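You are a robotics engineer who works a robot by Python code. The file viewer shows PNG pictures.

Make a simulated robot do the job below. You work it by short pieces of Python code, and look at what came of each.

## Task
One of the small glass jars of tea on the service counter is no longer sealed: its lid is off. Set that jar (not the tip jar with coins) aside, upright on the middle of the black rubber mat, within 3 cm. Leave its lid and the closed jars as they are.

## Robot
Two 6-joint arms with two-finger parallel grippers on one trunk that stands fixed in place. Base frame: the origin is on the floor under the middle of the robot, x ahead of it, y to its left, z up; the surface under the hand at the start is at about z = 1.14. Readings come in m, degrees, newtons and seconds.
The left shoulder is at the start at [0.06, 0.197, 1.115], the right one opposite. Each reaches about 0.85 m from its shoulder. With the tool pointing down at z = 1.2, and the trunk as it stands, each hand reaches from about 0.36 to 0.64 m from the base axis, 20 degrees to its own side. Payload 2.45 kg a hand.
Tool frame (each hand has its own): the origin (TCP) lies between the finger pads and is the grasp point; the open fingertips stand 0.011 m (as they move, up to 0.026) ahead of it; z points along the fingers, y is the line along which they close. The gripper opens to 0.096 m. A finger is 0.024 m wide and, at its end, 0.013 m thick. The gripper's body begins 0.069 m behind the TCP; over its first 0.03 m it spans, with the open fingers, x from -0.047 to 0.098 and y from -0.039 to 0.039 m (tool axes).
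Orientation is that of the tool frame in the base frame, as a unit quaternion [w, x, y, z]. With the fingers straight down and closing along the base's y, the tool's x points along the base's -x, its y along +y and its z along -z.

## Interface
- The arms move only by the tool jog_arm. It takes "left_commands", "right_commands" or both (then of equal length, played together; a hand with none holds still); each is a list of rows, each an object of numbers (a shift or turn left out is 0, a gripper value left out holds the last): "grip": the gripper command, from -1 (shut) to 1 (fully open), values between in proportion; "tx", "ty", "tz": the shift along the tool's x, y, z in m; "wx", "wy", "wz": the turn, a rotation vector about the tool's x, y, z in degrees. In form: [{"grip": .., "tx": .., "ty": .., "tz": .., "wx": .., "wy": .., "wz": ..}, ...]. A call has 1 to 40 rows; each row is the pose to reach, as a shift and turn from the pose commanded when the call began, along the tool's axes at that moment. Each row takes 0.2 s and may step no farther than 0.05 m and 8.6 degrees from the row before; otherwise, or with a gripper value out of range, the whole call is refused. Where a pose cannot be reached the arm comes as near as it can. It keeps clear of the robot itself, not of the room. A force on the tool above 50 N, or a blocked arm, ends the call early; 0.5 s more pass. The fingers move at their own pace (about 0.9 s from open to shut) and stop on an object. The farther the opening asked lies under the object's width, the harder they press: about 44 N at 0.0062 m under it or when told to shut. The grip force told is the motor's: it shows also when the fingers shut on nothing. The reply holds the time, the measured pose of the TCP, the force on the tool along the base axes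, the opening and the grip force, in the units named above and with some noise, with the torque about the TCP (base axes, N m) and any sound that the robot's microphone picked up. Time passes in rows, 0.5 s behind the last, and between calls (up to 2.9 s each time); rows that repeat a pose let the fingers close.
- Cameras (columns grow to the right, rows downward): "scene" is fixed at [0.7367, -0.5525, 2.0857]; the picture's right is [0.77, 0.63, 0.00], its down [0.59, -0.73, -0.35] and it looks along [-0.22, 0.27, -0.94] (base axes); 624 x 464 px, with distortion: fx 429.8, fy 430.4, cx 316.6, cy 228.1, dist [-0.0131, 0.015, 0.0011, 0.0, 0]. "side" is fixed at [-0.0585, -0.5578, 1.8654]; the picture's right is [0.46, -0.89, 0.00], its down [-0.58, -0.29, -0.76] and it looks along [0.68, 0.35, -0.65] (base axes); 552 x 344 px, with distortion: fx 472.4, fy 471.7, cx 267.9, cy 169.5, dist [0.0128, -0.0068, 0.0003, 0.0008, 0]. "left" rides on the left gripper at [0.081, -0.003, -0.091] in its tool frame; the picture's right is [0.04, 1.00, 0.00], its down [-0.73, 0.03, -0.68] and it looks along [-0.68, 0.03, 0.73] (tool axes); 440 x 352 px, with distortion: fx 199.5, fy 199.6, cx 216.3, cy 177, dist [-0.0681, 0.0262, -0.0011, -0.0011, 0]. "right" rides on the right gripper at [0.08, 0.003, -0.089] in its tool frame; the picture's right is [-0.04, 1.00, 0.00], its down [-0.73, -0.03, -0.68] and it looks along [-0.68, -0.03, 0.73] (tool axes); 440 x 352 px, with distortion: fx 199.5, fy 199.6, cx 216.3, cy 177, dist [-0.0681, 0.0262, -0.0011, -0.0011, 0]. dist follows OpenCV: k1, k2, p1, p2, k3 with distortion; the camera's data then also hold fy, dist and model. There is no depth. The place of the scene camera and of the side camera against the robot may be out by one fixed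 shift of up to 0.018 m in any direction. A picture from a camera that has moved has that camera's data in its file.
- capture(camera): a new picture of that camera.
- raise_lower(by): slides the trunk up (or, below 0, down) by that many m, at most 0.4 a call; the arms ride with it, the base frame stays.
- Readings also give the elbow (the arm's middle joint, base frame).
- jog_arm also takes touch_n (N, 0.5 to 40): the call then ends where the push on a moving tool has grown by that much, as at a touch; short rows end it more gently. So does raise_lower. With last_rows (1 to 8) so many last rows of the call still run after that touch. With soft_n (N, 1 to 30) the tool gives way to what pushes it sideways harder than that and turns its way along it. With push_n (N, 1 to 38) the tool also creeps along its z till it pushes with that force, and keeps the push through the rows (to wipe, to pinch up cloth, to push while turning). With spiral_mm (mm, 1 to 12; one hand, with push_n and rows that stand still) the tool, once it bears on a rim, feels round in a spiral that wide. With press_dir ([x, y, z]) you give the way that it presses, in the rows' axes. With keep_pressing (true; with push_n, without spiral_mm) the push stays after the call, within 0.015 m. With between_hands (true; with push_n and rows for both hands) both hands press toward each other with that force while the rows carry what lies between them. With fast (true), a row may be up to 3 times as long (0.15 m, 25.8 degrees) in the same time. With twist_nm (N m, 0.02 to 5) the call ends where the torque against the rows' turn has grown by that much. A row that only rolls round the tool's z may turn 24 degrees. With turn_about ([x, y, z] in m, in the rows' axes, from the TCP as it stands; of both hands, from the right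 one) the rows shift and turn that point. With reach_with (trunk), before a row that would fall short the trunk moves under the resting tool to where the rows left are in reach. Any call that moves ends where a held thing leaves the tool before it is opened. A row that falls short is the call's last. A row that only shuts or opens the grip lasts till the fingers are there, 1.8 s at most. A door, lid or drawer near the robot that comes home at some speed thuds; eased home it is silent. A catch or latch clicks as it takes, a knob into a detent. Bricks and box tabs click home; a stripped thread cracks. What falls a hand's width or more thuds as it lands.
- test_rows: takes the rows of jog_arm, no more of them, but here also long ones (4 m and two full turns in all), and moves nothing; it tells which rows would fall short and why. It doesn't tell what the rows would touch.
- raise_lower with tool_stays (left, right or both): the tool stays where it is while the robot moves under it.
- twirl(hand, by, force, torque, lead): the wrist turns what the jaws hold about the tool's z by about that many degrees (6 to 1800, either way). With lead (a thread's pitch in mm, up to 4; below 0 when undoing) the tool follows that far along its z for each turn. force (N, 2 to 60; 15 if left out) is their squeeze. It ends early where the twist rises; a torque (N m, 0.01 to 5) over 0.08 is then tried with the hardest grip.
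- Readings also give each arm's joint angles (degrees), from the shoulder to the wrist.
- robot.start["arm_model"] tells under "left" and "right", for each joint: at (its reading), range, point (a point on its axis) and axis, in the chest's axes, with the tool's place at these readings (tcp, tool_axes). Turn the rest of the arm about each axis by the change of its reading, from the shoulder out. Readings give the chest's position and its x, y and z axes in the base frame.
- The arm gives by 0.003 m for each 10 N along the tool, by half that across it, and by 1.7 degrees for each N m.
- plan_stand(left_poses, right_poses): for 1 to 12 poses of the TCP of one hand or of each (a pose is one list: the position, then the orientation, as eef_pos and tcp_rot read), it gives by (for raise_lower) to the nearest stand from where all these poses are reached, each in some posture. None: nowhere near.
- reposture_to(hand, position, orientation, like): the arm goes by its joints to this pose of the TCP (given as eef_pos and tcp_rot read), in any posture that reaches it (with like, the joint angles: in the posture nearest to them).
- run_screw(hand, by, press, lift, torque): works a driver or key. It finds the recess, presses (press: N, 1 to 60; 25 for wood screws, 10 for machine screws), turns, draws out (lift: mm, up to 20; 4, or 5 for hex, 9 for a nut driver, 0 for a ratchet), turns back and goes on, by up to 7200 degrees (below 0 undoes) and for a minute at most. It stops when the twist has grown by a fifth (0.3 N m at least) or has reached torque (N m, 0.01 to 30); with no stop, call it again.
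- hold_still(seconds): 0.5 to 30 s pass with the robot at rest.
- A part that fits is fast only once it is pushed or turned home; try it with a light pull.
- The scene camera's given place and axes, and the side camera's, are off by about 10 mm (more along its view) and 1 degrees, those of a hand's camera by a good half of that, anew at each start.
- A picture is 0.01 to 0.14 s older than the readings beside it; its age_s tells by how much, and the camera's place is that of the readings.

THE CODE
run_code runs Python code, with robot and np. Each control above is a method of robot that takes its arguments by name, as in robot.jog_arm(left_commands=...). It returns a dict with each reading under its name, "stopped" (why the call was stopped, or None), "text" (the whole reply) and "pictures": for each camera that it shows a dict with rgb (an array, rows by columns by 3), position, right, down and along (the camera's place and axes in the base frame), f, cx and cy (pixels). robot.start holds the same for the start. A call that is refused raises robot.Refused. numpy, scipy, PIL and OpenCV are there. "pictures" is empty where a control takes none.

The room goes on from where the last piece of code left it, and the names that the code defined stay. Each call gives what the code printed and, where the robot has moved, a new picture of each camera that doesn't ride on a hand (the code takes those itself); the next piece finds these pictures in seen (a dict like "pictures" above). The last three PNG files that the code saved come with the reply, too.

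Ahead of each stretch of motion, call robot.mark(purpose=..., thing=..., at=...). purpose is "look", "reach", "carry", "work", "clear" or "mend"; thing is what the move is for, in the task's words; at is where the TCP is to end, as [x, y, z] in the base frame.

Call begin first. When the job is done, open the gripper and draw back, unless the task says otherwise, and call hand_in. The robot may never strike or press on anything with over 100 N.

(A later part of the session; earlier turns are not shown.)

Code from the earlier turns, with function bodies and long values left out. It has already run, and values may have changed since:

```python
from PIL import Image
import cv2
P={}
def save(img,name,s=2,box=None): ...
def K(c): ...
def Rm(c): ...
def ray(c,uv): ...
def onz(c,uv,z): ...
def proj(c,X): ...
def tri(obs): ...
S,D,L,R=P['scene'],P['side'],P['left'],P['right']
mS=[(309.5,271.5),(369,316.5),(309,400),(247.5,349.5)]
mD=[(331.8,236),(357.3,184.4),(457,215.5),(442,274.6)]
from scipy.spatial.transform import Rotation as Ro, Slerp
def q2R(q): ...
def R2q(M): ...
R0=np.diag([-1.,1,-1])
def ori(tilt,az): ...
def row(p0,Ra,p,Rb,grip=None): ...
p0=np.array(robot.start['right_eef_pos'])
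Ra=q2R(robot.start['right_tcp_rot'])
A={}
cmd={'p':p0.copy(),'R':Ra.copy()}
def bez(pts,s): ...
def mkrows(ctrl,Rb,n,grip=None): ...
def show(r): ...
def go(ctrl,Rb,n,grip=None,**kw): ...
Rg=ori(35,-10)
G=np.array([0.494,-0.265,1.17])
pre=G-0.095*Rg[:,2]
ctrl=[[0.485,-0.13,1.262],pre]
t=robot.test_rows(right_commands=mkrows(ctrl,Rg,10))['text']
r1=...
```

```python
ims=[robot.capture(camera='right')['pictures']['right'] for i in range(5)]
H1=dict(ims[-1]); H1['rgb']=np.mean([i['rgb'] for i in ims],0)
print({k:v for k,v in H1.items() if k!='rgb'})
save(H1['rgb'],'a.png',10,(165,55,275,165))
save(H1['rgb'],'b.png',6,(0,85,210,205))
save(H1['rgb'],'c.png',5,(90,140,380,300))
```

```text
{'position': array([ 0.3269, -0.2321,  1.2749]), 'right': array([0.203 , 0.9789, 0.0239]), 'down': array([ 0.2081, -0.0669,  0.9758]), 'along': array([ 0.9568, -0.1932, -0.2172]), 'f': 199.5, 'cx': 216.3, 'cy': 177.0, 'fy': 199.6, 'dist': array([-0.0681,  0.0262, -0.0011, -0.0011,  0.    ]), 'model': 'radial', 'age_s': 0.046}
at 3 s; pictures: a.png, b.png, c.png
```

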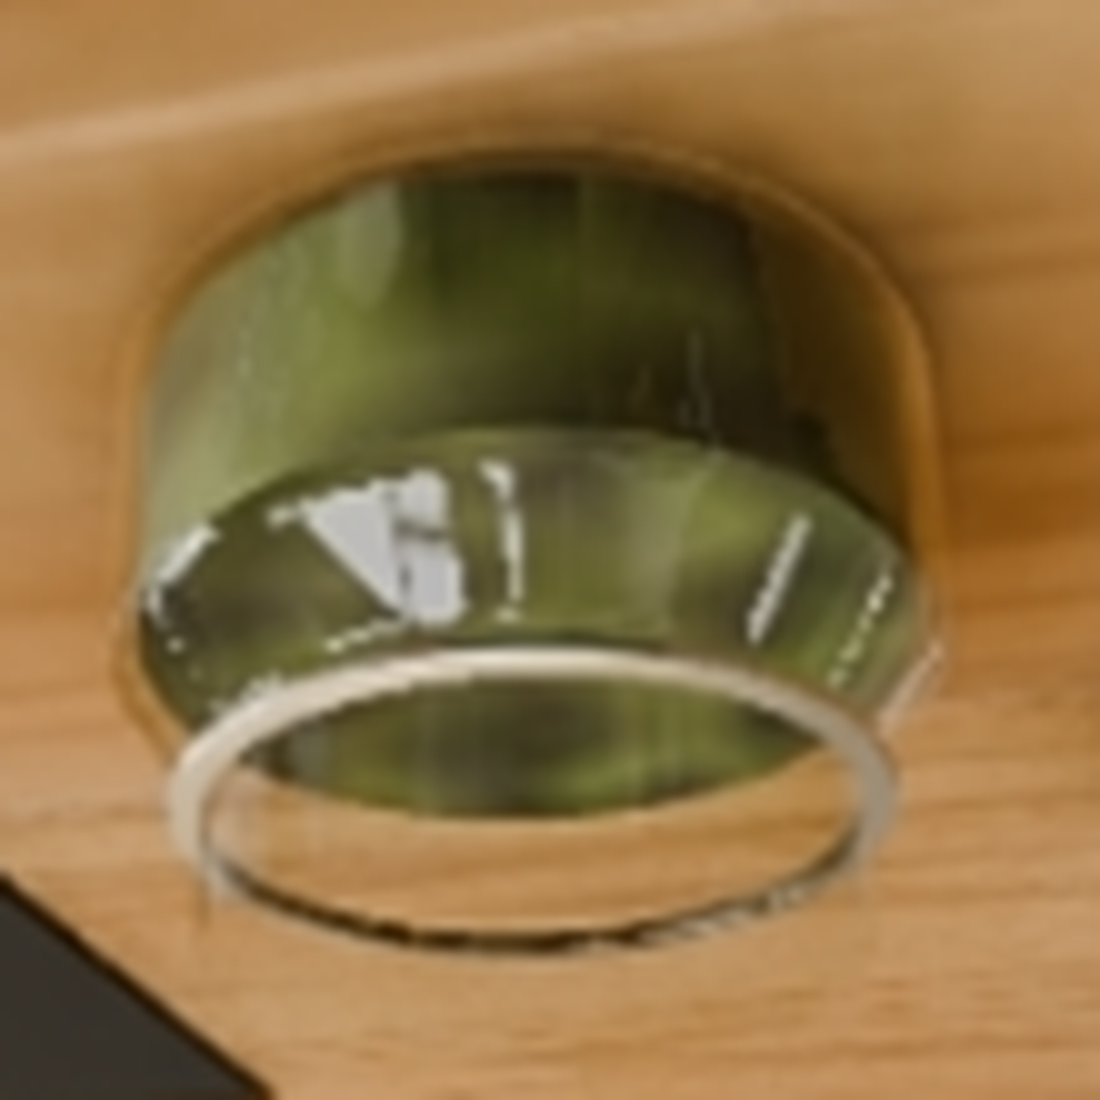

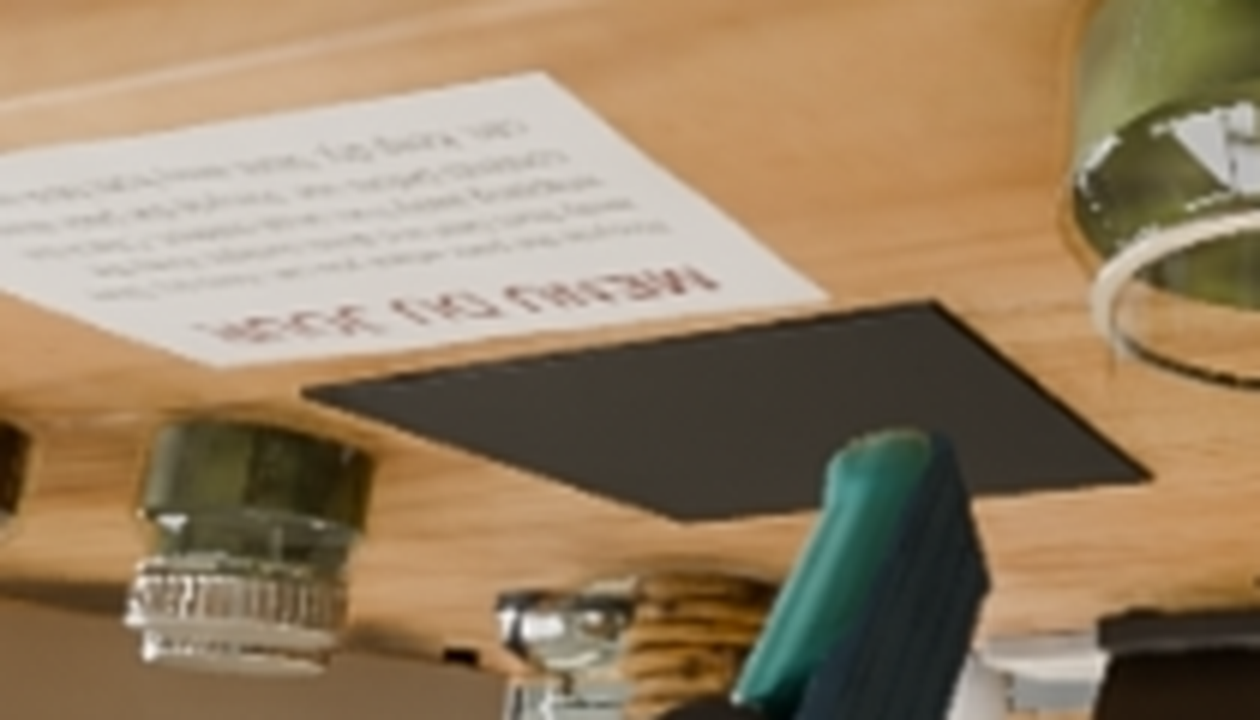

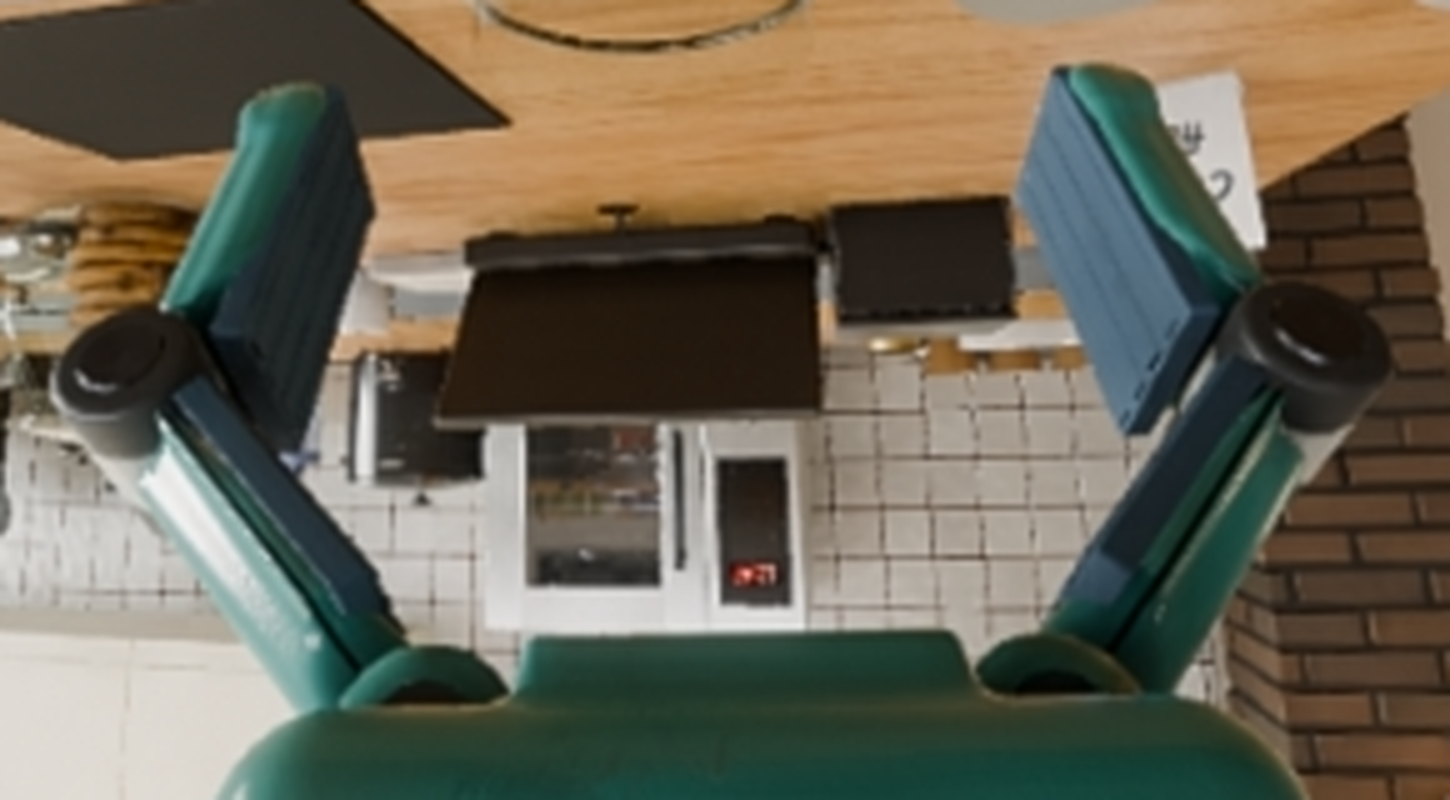

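```python
save(A['scene']['rgb'],'a.png',7,(200,245,380,405))
save(A['side']['rgb'],'b.png',7,(315,178,465,332))
save(A['right']['rgb'],'c.png',7,(0,75,130,260))
```

```text
at 3 s; pictures: a.png, b.png, c.png
```

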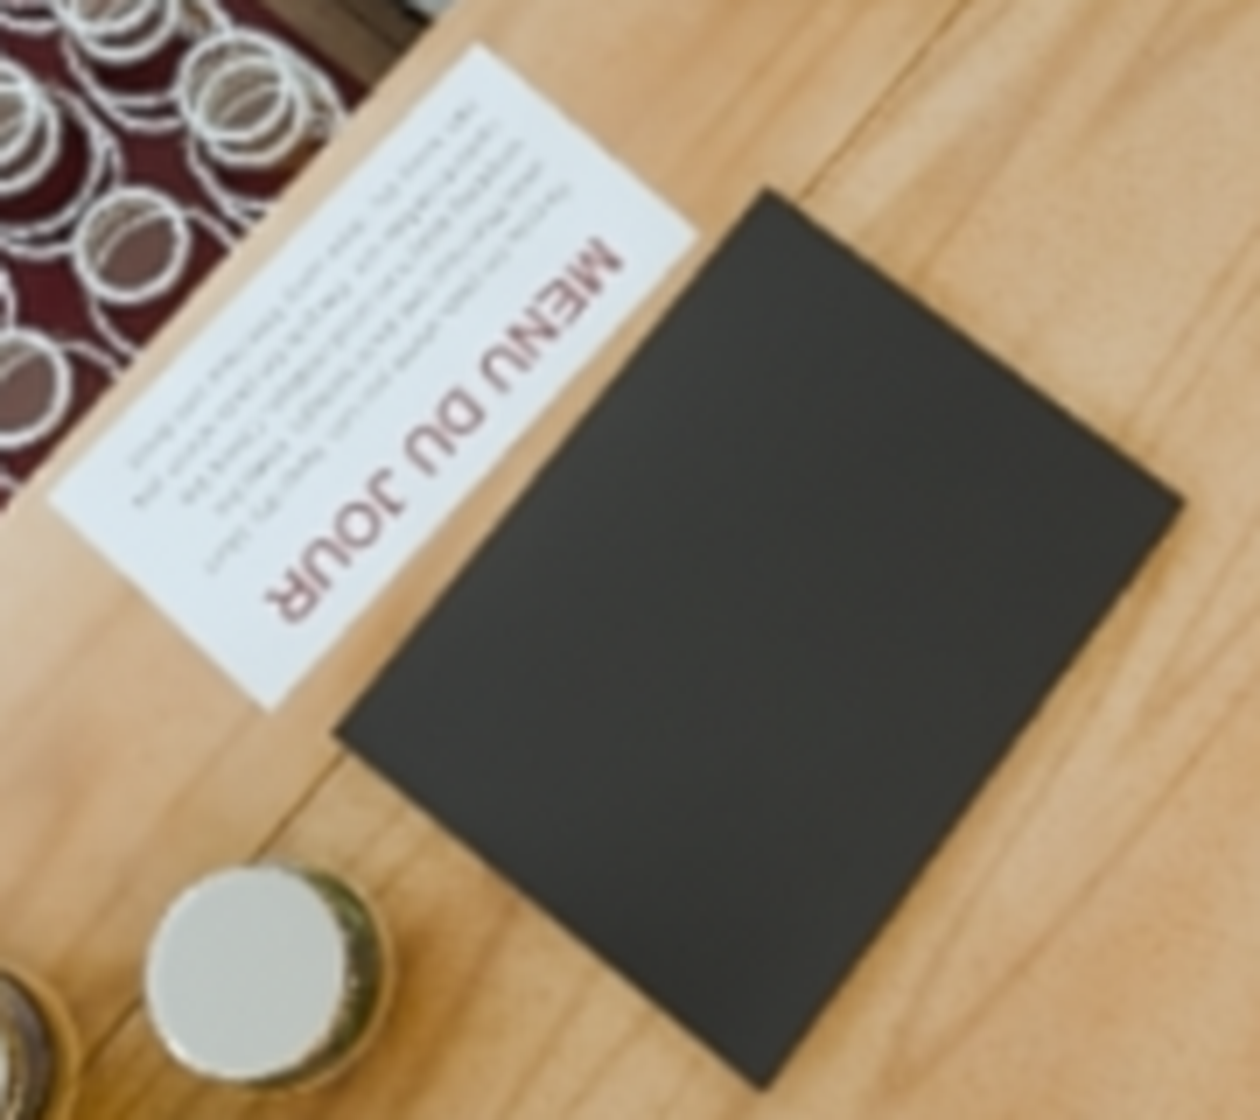

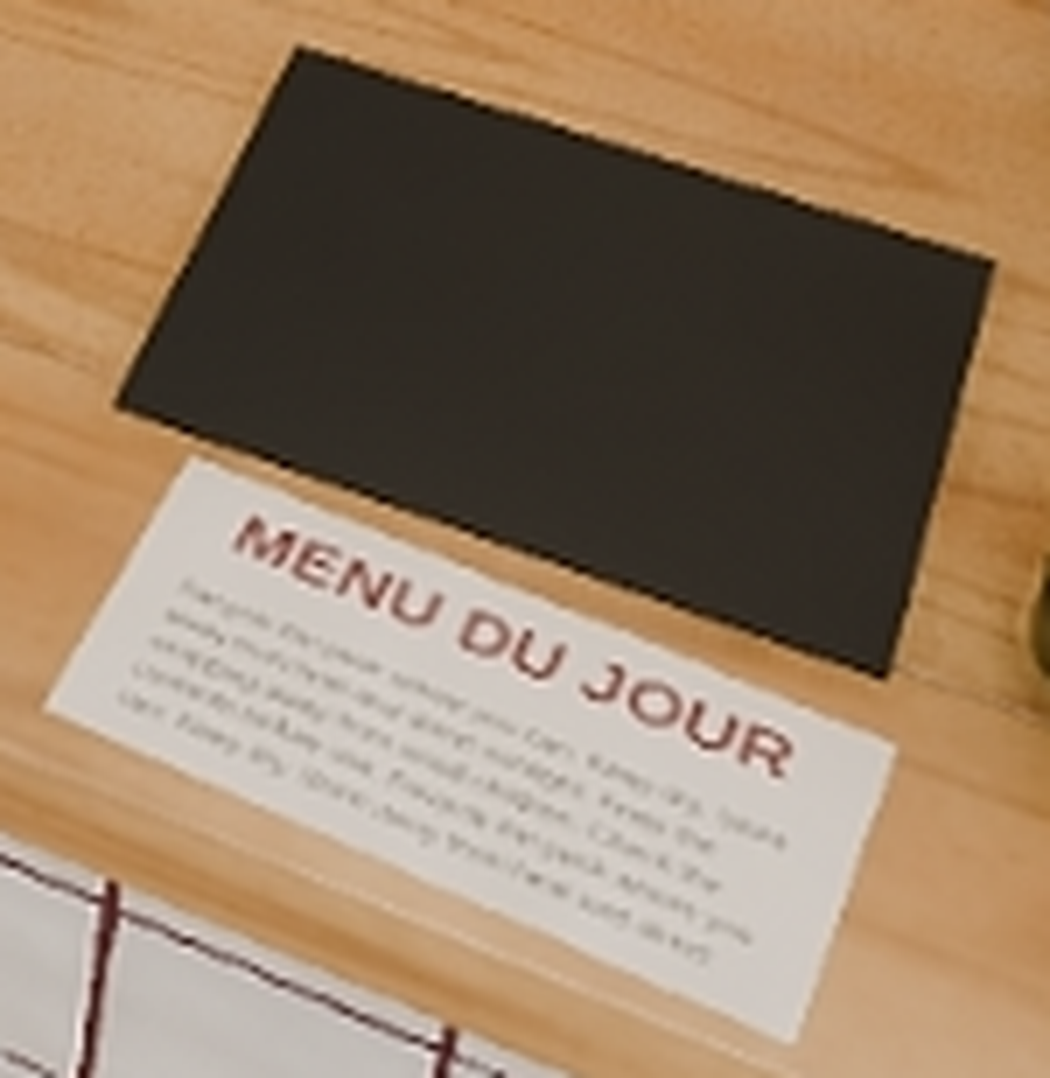

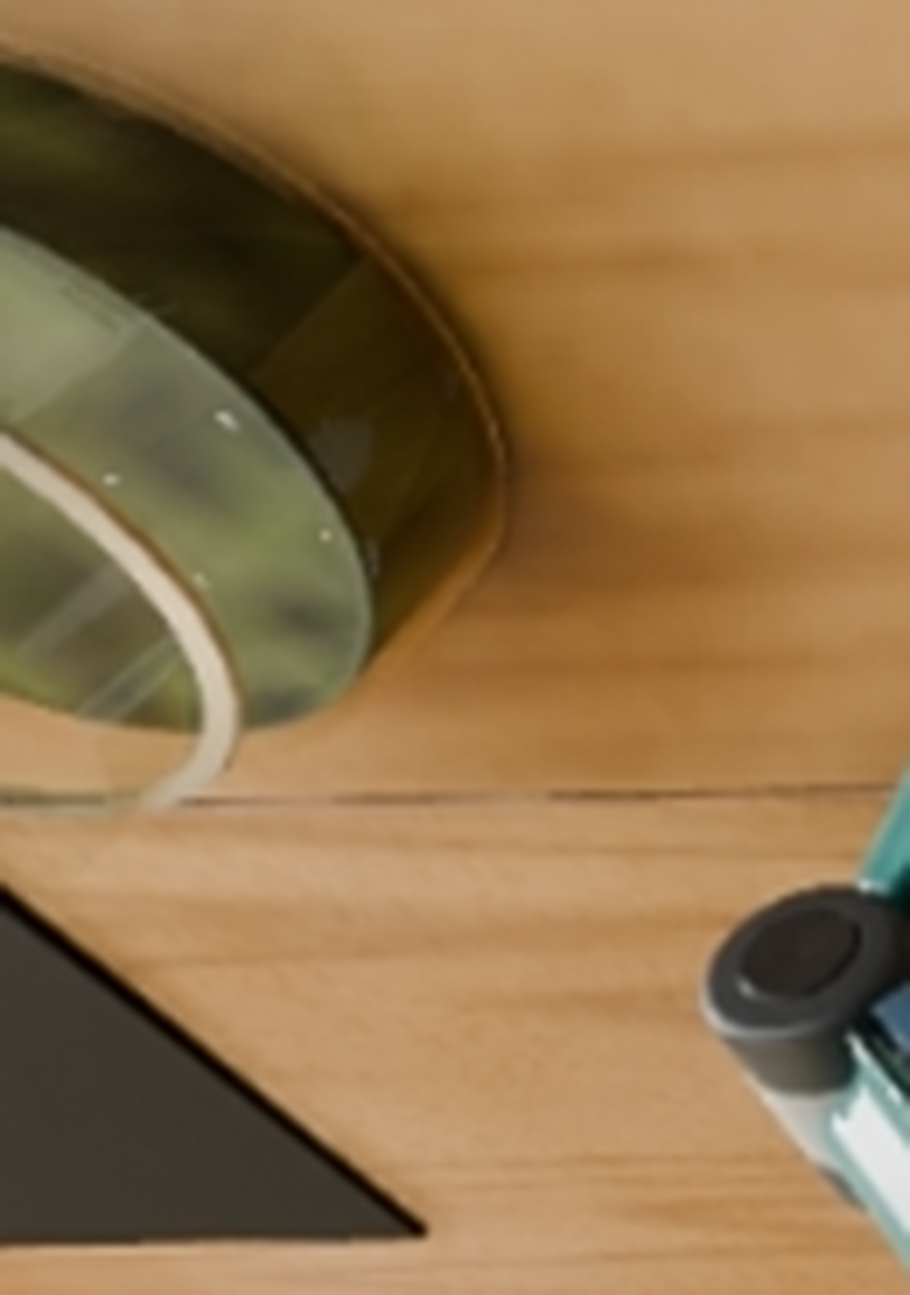

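```python
from scipy.optimize import least_squares
def cv_(pts,s,o): return [np.array(p)/s+np.array(o)-0.5 for p in pts]
views={'S':(A['scene'],'S'),'D':(A['side'],'D'),'L':(A['left'],'L'),'R0':(A['right'],'R'),'R1':(H1,'R')}
obs=[]
def addp(v,names,pts,s,o):
    for n,p in zip(names,cv_(pts,s,o)): obs.append((v,n,p))
addp('S',['m0','m1','m2','m3','n0','n1','n2','n3'],[(767,184),(1188,501),(764,1094),(331,734),(477,40),(701,236),(270,714),(46,498)],7,(200,245))
addp('D',['m0','m1','m2','m3','n0','n1','n2','n3'],[(113,404),(297,44),(998,262),(888,680),(42,710),(192,455),(898,747),(795,1045)],7,(315,178))
addp('L',['m0','m1','m2','n0','n1'],[(572,584),(872,987),(133,967),(198,204),(452,560)],10,(0,130))
addp('R0',['m1'],[(430,1237)],7,(0,75))
addp('R1',['m0','m1','m2','m3','n0','n1','n2'],[(934,302),(1158,480),(682,523),(297,393),(543,70),(832,297),(218,368)],6,(0,85))
circ=[]
def addc(v,n,pts,s,o):
    for p in cv_(pts,s,o): circ.append((v,n,p))
addc('R1','ring',[(186,805),(230,735),(330,686),(430,665),(530,660),(650,669),(760,697),(840,740),(880,795),(845,868),(750,915),(530,945),(400,935),(290,908),(220,873)],10,(165,55))
addc('R1','base',[(125,345),(200,245),(350,150),(530,122),(700,145),(850,238),(920,330)],10,(165,55))
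addc('R1','tea',[(140,610),(250,485),(400,432),(530,422),(700,440),(830,490),(905,560),(920,630),(800,762),(650,808),(530,818),(400,812),(280,782),(170,700)],10,(165,55))
addc('R0','ring',[(0,445),(100,522),(170,600),(215,680),(218,745),(175,797)],7,(0,75))
addc('R0','base',[(100,68),(250,142),(350,208),(440,315),(495,410),(510,490)],7,(0,75))
addc('R0','tea',[(0,222),(140,305),(260,410),(340,520),(372,620),(335,700),(260,728),(100,722),(0,692)],7,(0,75))
addc('D','ring',[(180,360),(230,485),(350,555),(470,578),(600,560),(700,495),(768,370),(730,262),(620,175),(480,143),(340,165),(230,250)],16,(235,203))
addc('S','ring',[(193,340),(225,425),(340,483),(450,445),(505,345),(460,245),(350,200),(240,240)],10,(280,175))
addc('L','ring',[(610,440),(650,395),(730,380),(830,402),(930,460),(1000,540),(630,520),(720,598)],10,(0,130))
# pad corners: (-y finger, +y finger)
pads=[cv_(p,5,(90,140)) for p in [[(342,90),(1054,68)],[(375,210),(1017,192)],[(298,452),(1122,434)],[(248,337),(1192,312)]]]
Rt1=q2R(r1['right_tcp_rot']); pt1=np.array(r1['right_eef_pos'])
CT=dict(H1); CT['position']=Rt1.T@(H1['position']-pt1)
for k in ['right','down','along']: CT[k]=Rt1.T@H1[k]
print('cam in tool',CT['position'])
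CT['position']=(CT['position']+Ra.T@(A['right']['position']-p0)+np.array([0.08,0.003,-0.089]))/3
def corr(c,d):
    M=Rm(c); o=dict(c); o['position']=c['position']+M@d[:3]; M2=M@Ro.from_rotvec(d[3:]).as_matrix()
    o['right'],o['down'],o['along']=M2.T; return o
names=['m0','m1','m2','m3','n0','n1','n2','n3']; cams=['S','D','L','R']
x0=np.r_[np.zeros(24),1.14,np.concatenate([onz(A['scene'],p,1.14)[:2] for v,n,p in obs[:8]]),0.494,-0.265, 0.036,0.055, 0.043, 0.04,0.035, 0.011,0.011,-0.011,0.011,-0.011,-0.026,0.011,-0.026]
def unpack(x):
    d={c:x[6*i:6*i+6] for i,c in enumerate(cams)}; zt=x[24]
    pts={n:np.r_[x[25+2*i:27+2*i],zt+(0.002 if n[0]=='m' else 0.0003)] for i,n in enumerate(names)}
    jc=x[41:43]; cs={'ring':(x[43],zt+x[44]),'base':(x[45],zt+0.001),'tea':(x[46],zt+x[47])}
    return d,zt,pts,jc,cs,x[48:56].reshape(4,2)
def cres(c,p,jc,r,z):
    f=lambda q: np.linalg.norm(onz(c,q,z)[:2]-jc)-r
    f0=f(p); g=np.hypot(f(p+[.3,0])-f0,f(p+[0,.3])-f0)/.3; return f0/g
def res(x):
    d,zt,pts,jc,cs,pd=unpack(x); C={v:corr(c,d[k]) for v,(c,k) in views.items()}; out=[]
    for v,n,p in obs: out+=list((proj(C[v],pts[n])[0]-p)/0.5)
    for v,n,p in circ: out.append(cres(C[v],p,jc,*cs[n])/0.8)
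    ct=corr(CT,d['R'])
    for (a,b),(px,pz) in zip(pads,pd):
        out+=list((proj(ct,[px,-0.048,pz])[0]-a)/0.7)+list((proj(ct,[px,0.048,pz])[0]-b)/0.7)
    out+=[(pd[0,0]+pd[1,0])/0.001,(pd[2,0]+pd[3,0])/0.001,(pd[0,1]-pd[1,1])/0.0007,(pd[2,1]-pd[3,1])/0.0007,(pd[0,1]-0.011)/0.002]
    for k in cams:
        s=(0.012,0.015) if k in 'SD' else (0.004,0.008)
        out+=list(d[k][:3]/s[0])+list(d[k][3:]/s[1])
    out.append((zt-1.14)/0.005)
    return np.array(out)
def fit(x0):
    sol=least_squares(res,x0,x_scale=0.01,loss='soft_l1',diff_step=None)
    d,zt,pts,jc,cs,pd=unpack(sol.x); sd=np.sqrt(np.diag(np.linalg.inv(sol.jac.T@sol.jac)))
    print('rms',np.sqrt(np.mean(sol.fun**2)),'max',np.abs(sol.fun).max())
    for k in cams: print(k,(d[k][:3]*1000).round(1),np.degrees(d[k][3:]).round(2))
    print('zt',zt,sd[24],'jar',jc,sd[41:43],cs); print('pads',pd.round(4))
    print('mat',np.mean([pts[n] for n in names[:4]],0),[pts[n].round(4) for n in names[:4]])
    return sol
sol=fit(x0)
d,zt,pts,jc,cs,pd=unpack(sol.x)
print('jar in tool',Rt1.T@(np.r_[jc,1.17]-pt1))
```

```text
cam in tool [ 0.07929797  0.00333322 -0.088575  ]
rms 0.6992362402670214 max 4.4243245759955165
S [ -5.2   3.  -26.5] [-0.54  0.04  1.17]
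D [  8.1 -12.1  -7.4] [-0.85  0.05  0.44]
L [-4.5  7.9 -2.8] [-0.21 -0.08 -0.11]
R [ -7.9   1.5 -17.7] [ 0.33 -0.54 -0.13]
zt 1.143055152678171 0.0013121373801760299 jar [ 0.49759314 -0.27400982] [0.0009428  0.00048956] {'ring': (np.float64(0.03564018632490124), np.float64(1.1934921394804083)), 'base': (np.float64(0.042585748663861014), np.float64(1.1440551526781708)), 'tea': (np.float64(0.04098083688083244), np.float64(1.1738397784677974))}
pads [[ 0.0113  0.0059]
 [-0.0112  0.0058]
 [-0.0093 -0.0378]
 [ 0.0123 -0.0379]]
mat [ 0.65687223 -0.49694785  1.14505515] [array([ 0.5705, -0.388 ,  1.1451]), array([ 0.7407, -0.3855,  1.1451]), array([ 0.7432, -0.6063,  1.1451]), array([ 0.5731, -0.608 ,  1.1451])]
jar in tool [-0.00485613 -0.00895038  0.09760714]
at 3 s; pictures: none, as the robot has not moved
```

```python
def mkres(usepads=True,tipsd=0.002,alongs=2.0):
  def res(x):
    d,zt,pts,jc,cs,pd=unpack(x); C={v:corr(c,d[k]) for v,(c,k) in views.items()}; out=[]
    for v,n,p in obs: out+=list((proj(C[v],pts[n])[0]-p)/0.5)
    for v,n,p in circ: out.append(cres(C[v],p,jc,*cs[n])/0.8)
    ct=corr(CT,d['R']); w=1 if usepads else 0.01
    for (a,b),(px,pz) in zip(pads,pd):
        out+=list(w*(proj(ct,[px,-0.048,pz])[0]-a)/0.7)+list(w*(proj(ct,[px,0.048,pz])[0]-b)/0.7)
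    out+=[(pd[0,0]+pd[1,0])/0.001,(pd[2,0]+pd[3,0])/0.001,(pd[0,1]-pd[1,1])/0.0007,(pd[2,1]-pd[3,1])/0.0007,(pd[0,1]-0.011)/tipsd]
    for k in cams:
        s=(0.012,0.015) if k in 'SD' else (0.005,0.009)
        out+=list(d[k][:3]/s[0]/[1,1,alongs])+list(d[k][3:]/s[1])
    out.append((zt-1.14)/0.005)
    return np.array(out)
  return res
for up in [False,True]:
    res=mkres(up); sol=fit(sol.x); d,zt,pts,jc,cs,pd=unpack(sol.x)
    print('jar in tool',Rt1.T@(np.r_[jc,1.17]-pt1)); print()
def overlay(c,name,box,s,rings,extra=()):
    im=Image.fromarray(np.asarray(c['rgb']).astype(np.uint8)).crop(box); im=np.array(im.resize((im.width*s,im.height*s),Image.LANCZOS))
    th=np.linspace(0,2*np.pi,72)
    for (cx,cy,r,z) in rings:
        for u in proj(c,np.c_[cx+r*np.cos(th),cy+r*np.sin(th),np.full(72,z)]):
            cv2.circle(im,tuple(int(v) for v in (u+0.5-box[:2])*s),2,(255,0,0),-1)
    for X in extra:
        u=proj(c,X)[0]; cv2.circle(im,tuple(int(v) for v in (u+0.5-box[:2])*s),4,(255,0,255),-1)
    Image.fromarray(im).save(name)
rings=[(*jc,*cs['ring']),(*jc,*cs['base']),(*jc,cs['base'][0],zt+0.036)]
overlay(corr(H1,d['R']),'a.png',(165,55,275,165),9,rings)
ex=[pt1+Rt1@np.array([px,sy*0.048,pz]) for px,pz in pd for sy in (-1,1)]
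overlay(corr(seen['scene'],d['S']),'b.png',(250,125,350,245),9,rings,ex)
overlay(corr(seen['side'],d['D']),'c.png',(190,170,310,270),9,rings,ex)
```

```text
rms 0.40748680536926923 max 1.9371387275432672
S [-3.5  0.6 -9.8] [-0.18  0.14  0.71]
D [ 1.9 -9.9  6.9] [-0.89 -0.23  0.13]
L [-0.5  3.  -0.7] [-0.27  0.33 -0.28]
R [ -1.1  -3.7 -19.4] [ 0.22 -0.1  -0.17]
zt 1.1409146382029818 0.0020239159587351835 jar [ 0.49396179 -0.26471681] [0.00168735 0.00393452] {'ring': (np.float64(0.03509142103493872), np.float64(1.1908723471155205)), 'base': (np.float64(0.04211413431495343), np.float64(1.1419146382029817)), 'tea': (np.float64(0.04050814488781045), np.float64(1.1714467712210865))}
pads [[ 0.0121  0.011 ]
 [-0.0121  0.011 ]
 [-0.0121 -0.0326]
 [ 0.0121 -0.0326]]
mat [ 0.65328909 -0.48365734  1.14291464] [array([ 0.567 , -0.3766,  1.1429]), array([ 0.7353, -0.3731,  1.1429]), array([ 0.7393, -0.591 ,  1.1429]), array([ 0.5715, -0.5939,  1.1429])]
jar in tool [-0.00060801 -0.00041402  0.09466937]

rms 0.5953652613859274 max 2.840336137806732
S [ -5.3   3.8 -30.7] [-0.5   0.06  1.1 ]
D [  8.4 -13.2 -10.5] [-0.87  0.04  0.39]
L [-3.9  8.4 -5.2] [-0.23  0.02 -0.09]
R [ -8.    1.9 -17.9] [ 0.3  -0.5  -0.13]
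zt 1.143355684056023 0.0013394405703705532 jar [ 0.49785038 -0.27405072] [0.00095471 0.00049068] {'ring': (np.float64(0.03572752074725062), np.float64(1.193957195940531)), 'base': (np.float64(0.04256669403111747), np.float64(1.144355684056023)), 'tea': (np.float64(0.04105234284091529), np.float64(1.1742673231036307))}
pads [[ 0.0112  0.0053]
 [-0.0113  0.0052]
 [-0.0095 -0.0383]
 [ 0.0122 -0.0384]]
mat [ 0.65796836 -0.49758648  1.14535568] [array([ 0.5712, -0.3883,  1.1454]), array([ 0.7419, -0.3857,  1.1454]), array([ 0.7447, -0.6072,  1.1454]), array([ 0.5741, -0.6091,  1.1454])]
jar in tool [-0.00507003 -0.00894676  0.09775575]
at 3 s; pictures: a.png, b.png, c.png
```

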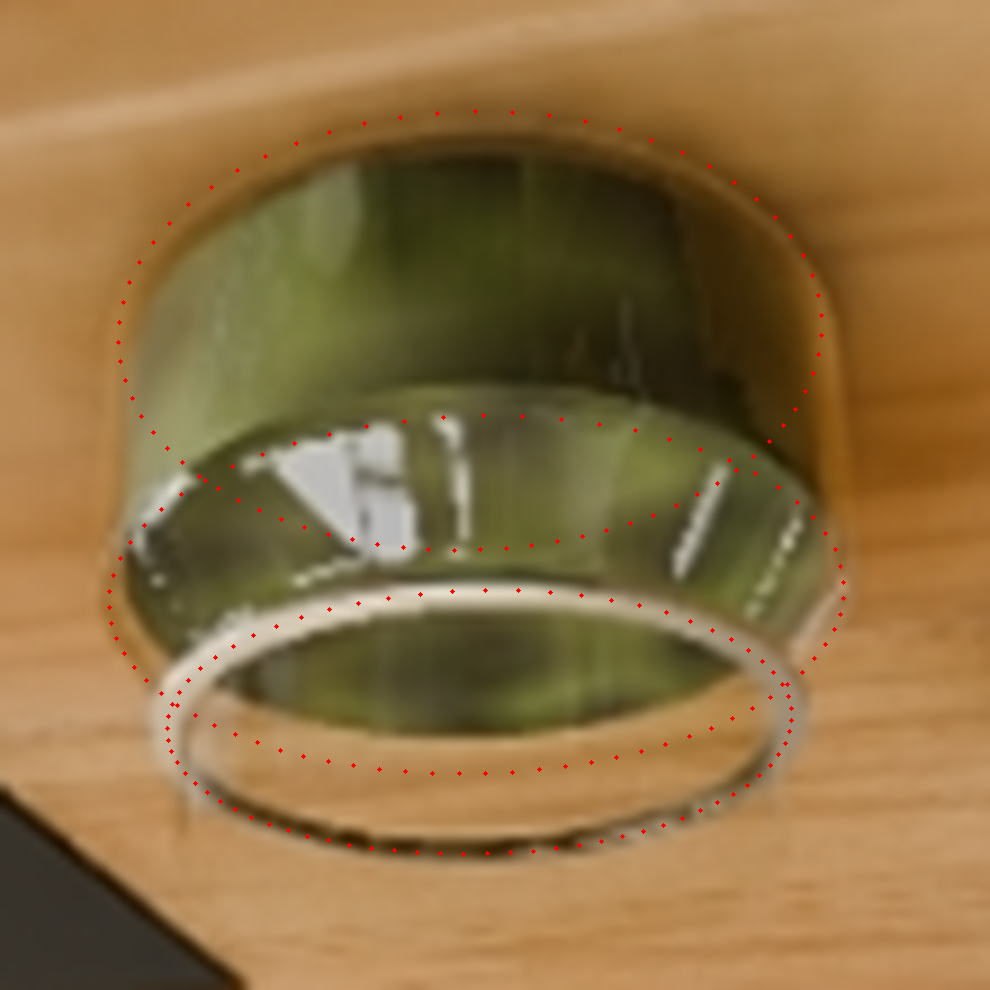

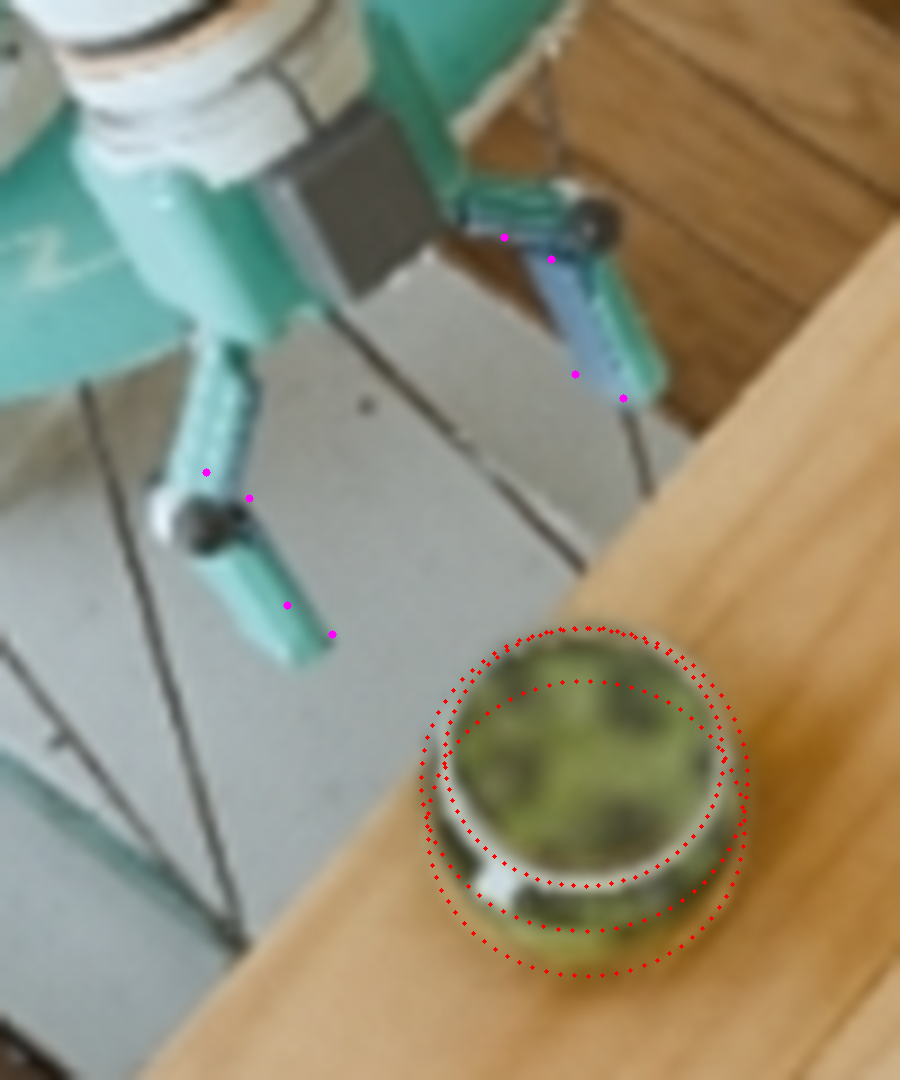

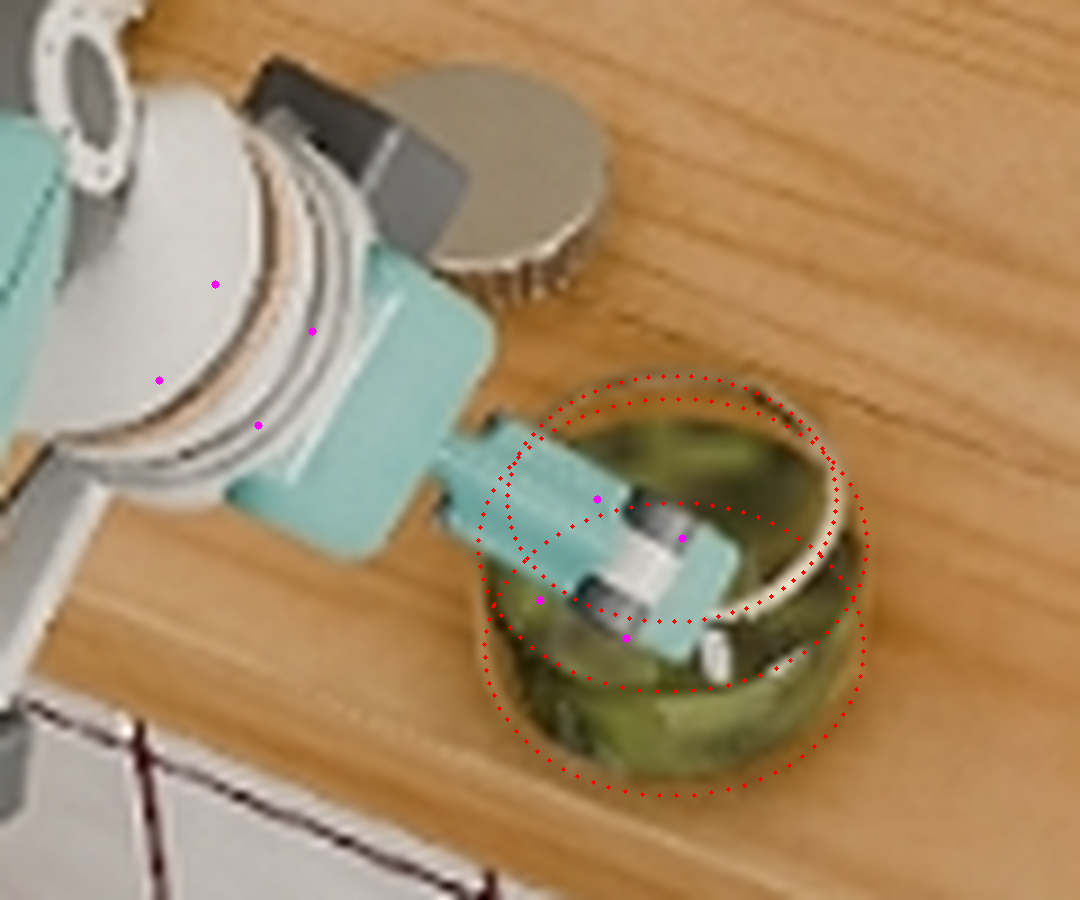

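```python
G=np.array([0.4976,-0.2738,1.171])
robot.mark(purpose='reach',thing='the open jar of tea',at=G.round(3).tolist())
r2=go([G-0.075*Rg[:,2],G-0.037*Rg[:,2]],Rg,6)
ims=[robot.capture(camera='right')['pictures']['right'] for i in range(4)]
H2=dict(ims[-1]); H2['rgb']=np.mean([i['rgb'] for i in ims],0)
Rt2=q2R(r2['right_tcp_rot']); pt2=np.array(r2['right_eef_pos'])
ex=[pt2+Rt2@np.array([px,sy*0.048,pz]) for px,pz in pd for sy in (-1,1)]
exg=[G+Rg@np.array([px,sy*0.048,pz]) for px,pz in pd[:2] for sy in (-1,1)]
overlay(corr(H2,d['R']),'a.png',(130,65,330,240),6,rings,ex+exg)
sc=robot.capture(camera='scene')['pictures']['scene']
overlay(corr(sc,d['S']),'b.png',(265,145,365,245),9,rings[:1],ex)
save(H2['rgb'],'c.png',6,(130,65,330,240))
```

```text
t: 4.7
left_eef_pos: [0.304, -0.0179, 1.3604]
left_tcp_rot: [-0.002, 0.0, 1.0, 0.001]
left_ft_force: [0.2, 0.1, 0.9]
left_wrist_torque: [-0.01, 0.0, 0.0]
left_gripper_width: 0.0961
left_grasp_force: 0.0
left_joint angles: [-56.2, 21.8, 0.0, 61.5, -11.9, 113.1, 53.1]
left_elbow: [0.1507, 0.1761, 1.4398]
right_eef_pos: [0.4778, -0.2689, 1.2021]
right_tcp_rot: [0.3, 0.082, 0.95, -0.027]
right_ft_force: [0.2, -0.5, -0.1]
right_wrist_torque: [0.01, 0.01, 0.0]
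right_gripper_width: 0.0961
right_grasp_force: 0.0
right_joint angles: [-9.0, -3.4, 0.0, 113.7, -41.6, 43.7, 36.7]
right_elbow: [0.0752, -0.3098, 1.4335]
right joints allow a turn about the tool's z of: [130.0, -210.0]
trunk travel left (down, up): [-0.59, 0.0]
chest position: [0.0008, -0.0002, 1.114]
chest axes: [[1.0, 0.0, -0.0004], [0.0, 1.0, 0.0], [0.0004, 0.0, 1.0]]
at 5 s; pictures: scene, side, a.png, b.png, c.png
```

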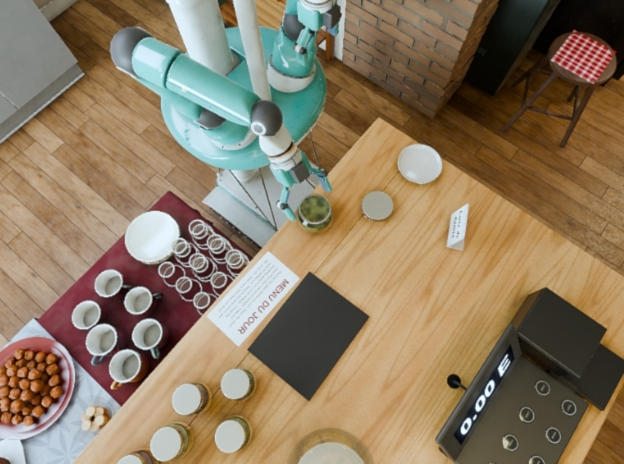

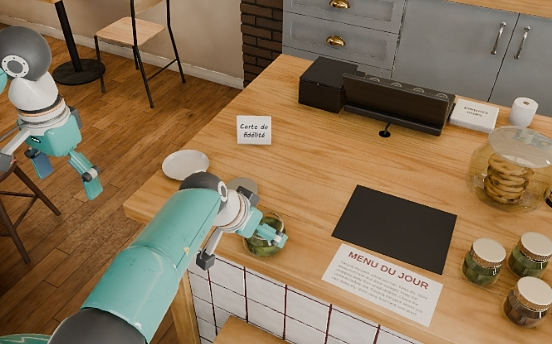

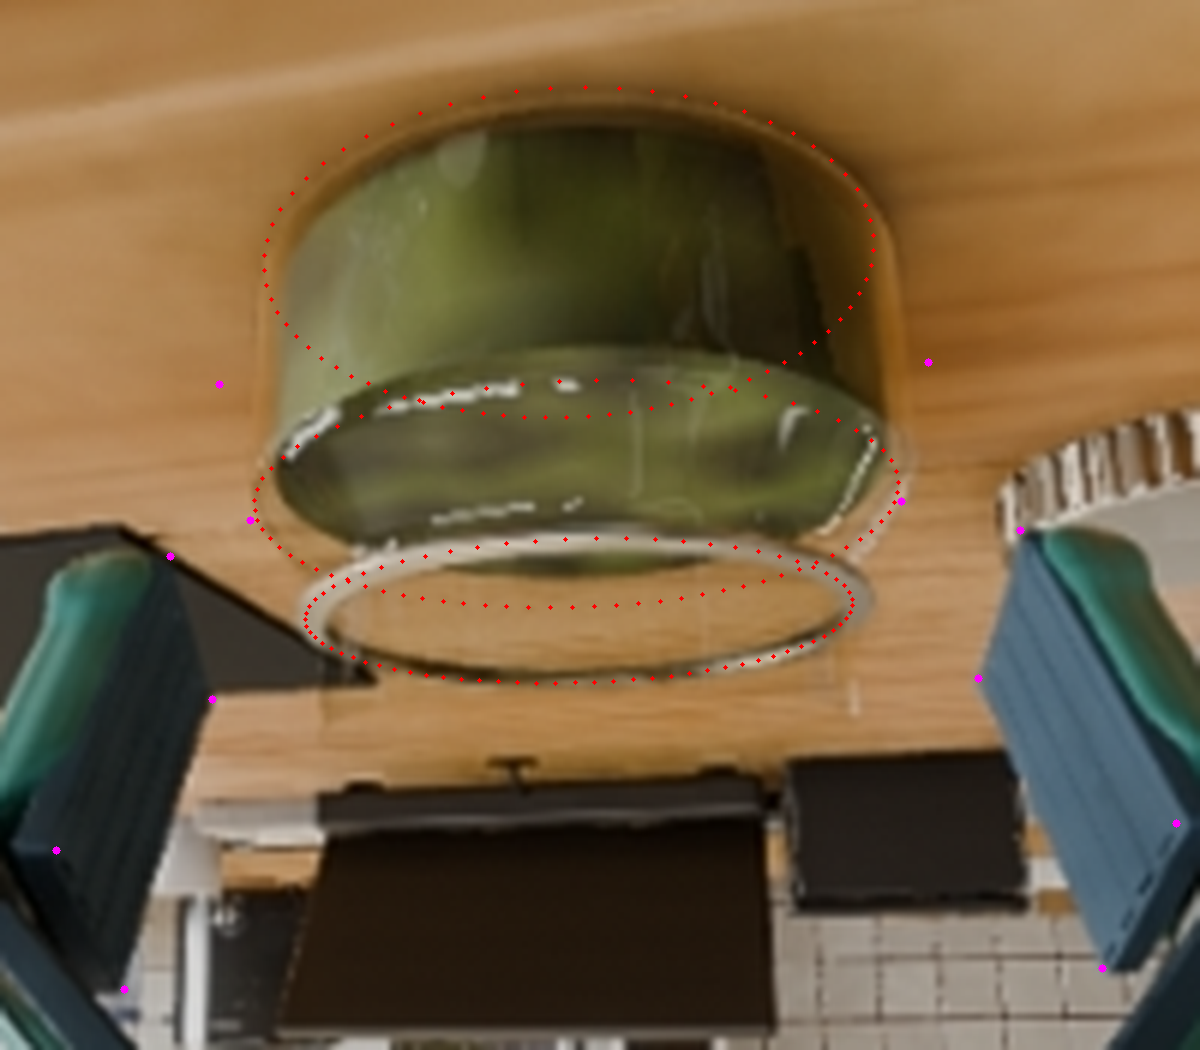

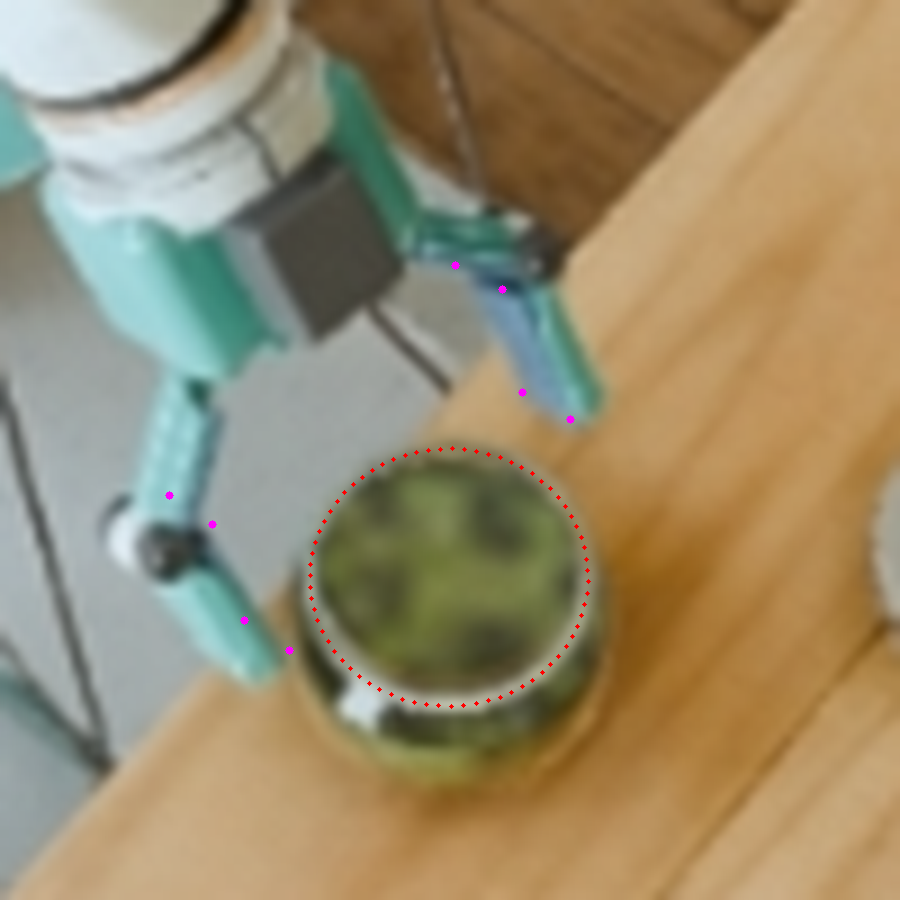

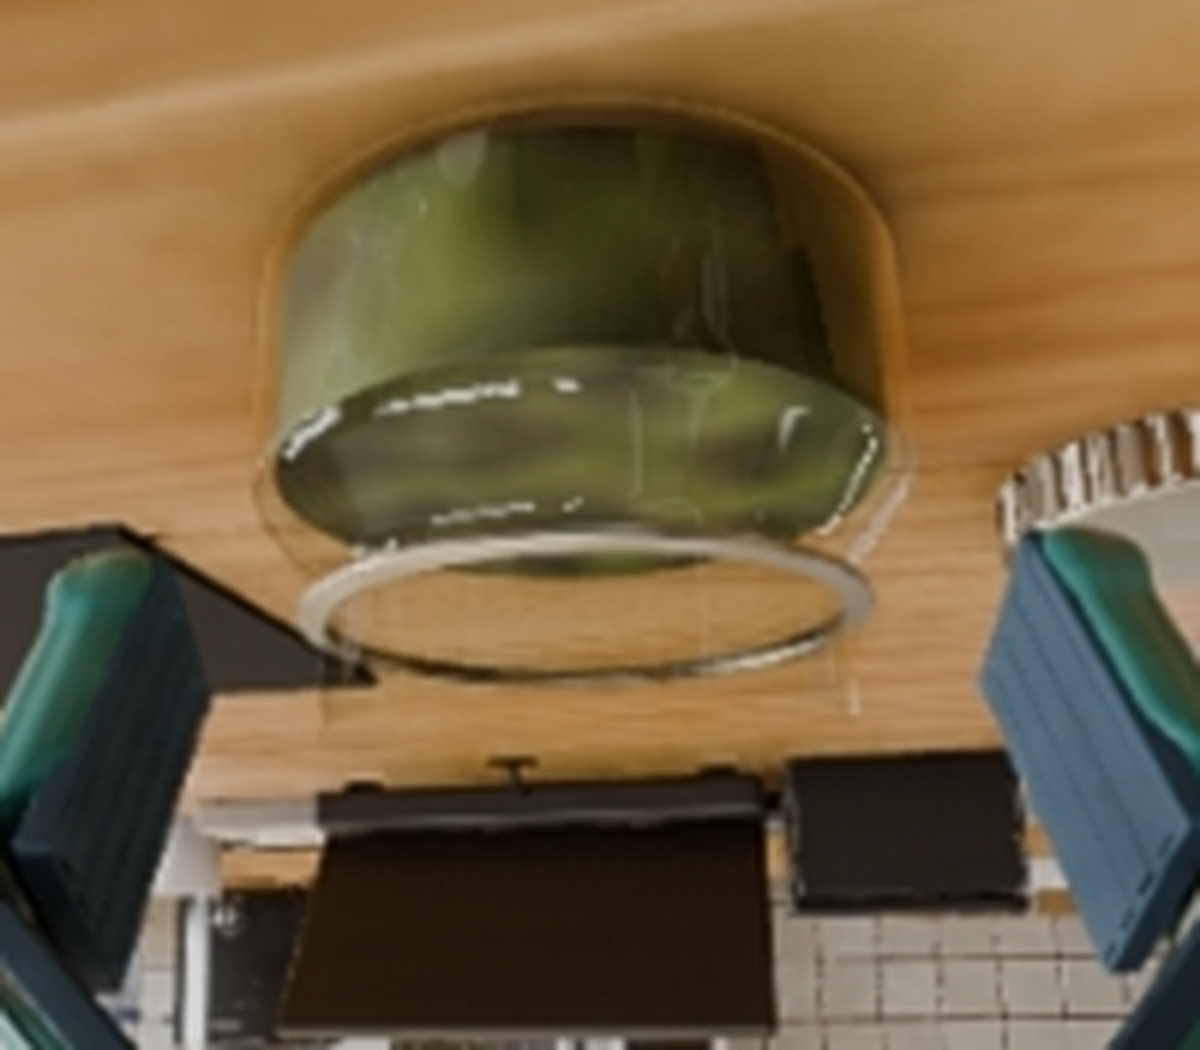

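```python
r3=go([G],Rg,5,touch_n=5)
if r3['stopped'] is None:
    r4=robot.jog_arm(right_commands=[{'grip':0.55}]); print(r4['text'])
H3=robot.capture(camera='right')['pictures']['right']
save(H3['rgb'],'a.png',3)
save(robot.capture(camera='side')['pictures']['side']['rgb'],'b.png',8,(190,170,310,290))
```

```text
t: 6.7
left_eef_pos: [0.3041, -0.0179, 1.3603]
left_tcp_rot: [-0.002, 0.0, 1.0, 0.001]
left_ft_force: [-0.6, -0.7, 0.0]
left_wrist_torque: [-0.02, -0.01, 0.05]
left_gripper_width: 0.0961
left_grasp_force: 0.0
left_joint angles: [-56.2, 21.8, 0.0, 61.5, -11.9, 113.1, 53.1]
left_elbow: [0.1449, 0.1774, 1.4412]
right_eef_pos: [0.499, -0.2734, 1.1717]
right_tcp_rot: [0.299, 0.082, 0.95, -0.026]
right_ft_force: [0.2, 0.7, 0.2]
right_wrist_torque: [-0.01, -0.02, -0.01]
right_gripper_width: 0.0961
right_grasp_force: 0.0
right_joint angles: [-5.9, 1.0, 0.0, 114.5, -44.5, 37.9, 38.8]
right_elbow: [0.0998, -0.3061, 1.4288]
right joints allow a turn about the tool's z of: [130.0, -210.0]
trunk travel left (down, up): [-0.59, 0.0]
chest position: [0.0009, -0.0003, 1.114]
chest axes: [[1.0, 0.0, -0.0005], [0.0, 1.0, 0.0], [0.0005, 0.0, 1.0]]
t: 7.4
left_eef_pos: [0.304, -0.0179, 1.3604]
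left_tcp_rot: [-0.002, 0.0, 1.0, 0.001]
left_ft_force: [0.4, 0.4, -0.1]
left_mean force: [-0.15, 0.07, -0.17]
left_wrist_torque: [0.02, 0.03, 0.01]
left_gripper_width: 0.0961
left_grasp_force: 0.0
left_joint angles: [-56.2, 21.8, 0.0, 61.5, -11.9, 113.1, 53.1]
left_elbow: [0.1463, 0.1765, 1.4377]
right_eef_pos: [0.4995, -0.2734, 1.1715]
right_tcp_rot: [0.299, 0.082, 0.95, -0.028]
right_ft_force: [0.2, -0.1, 0.0]
right_mean force: [0.03, -0.22, 0.09]
right_wrist_torque: [-0.01, 0.01, -0.02]
right_gripper_width: 0.0864
right_grasp_force: 43.8
right_joint angles: [-5.8, 1.1, 0.0, 114.4, -44.5, 37.9, 38.8]
right_elbow: [0.0986, -0.3063, 1.4327]
right joints allow a turn about the tool's z of: [130.0, -210.0]
trunk travel left (down, up): [-0.59, 0.0]
chest position: [0.0008, -0.0002, 1.114]
chest axes: [[1.0, 0.0, -0.0004], [0.0, 1.0, 0.0], [0.0004, 0.0, 1.0]]
at 7 s; pictures: scene, side, a.png, b.png
```

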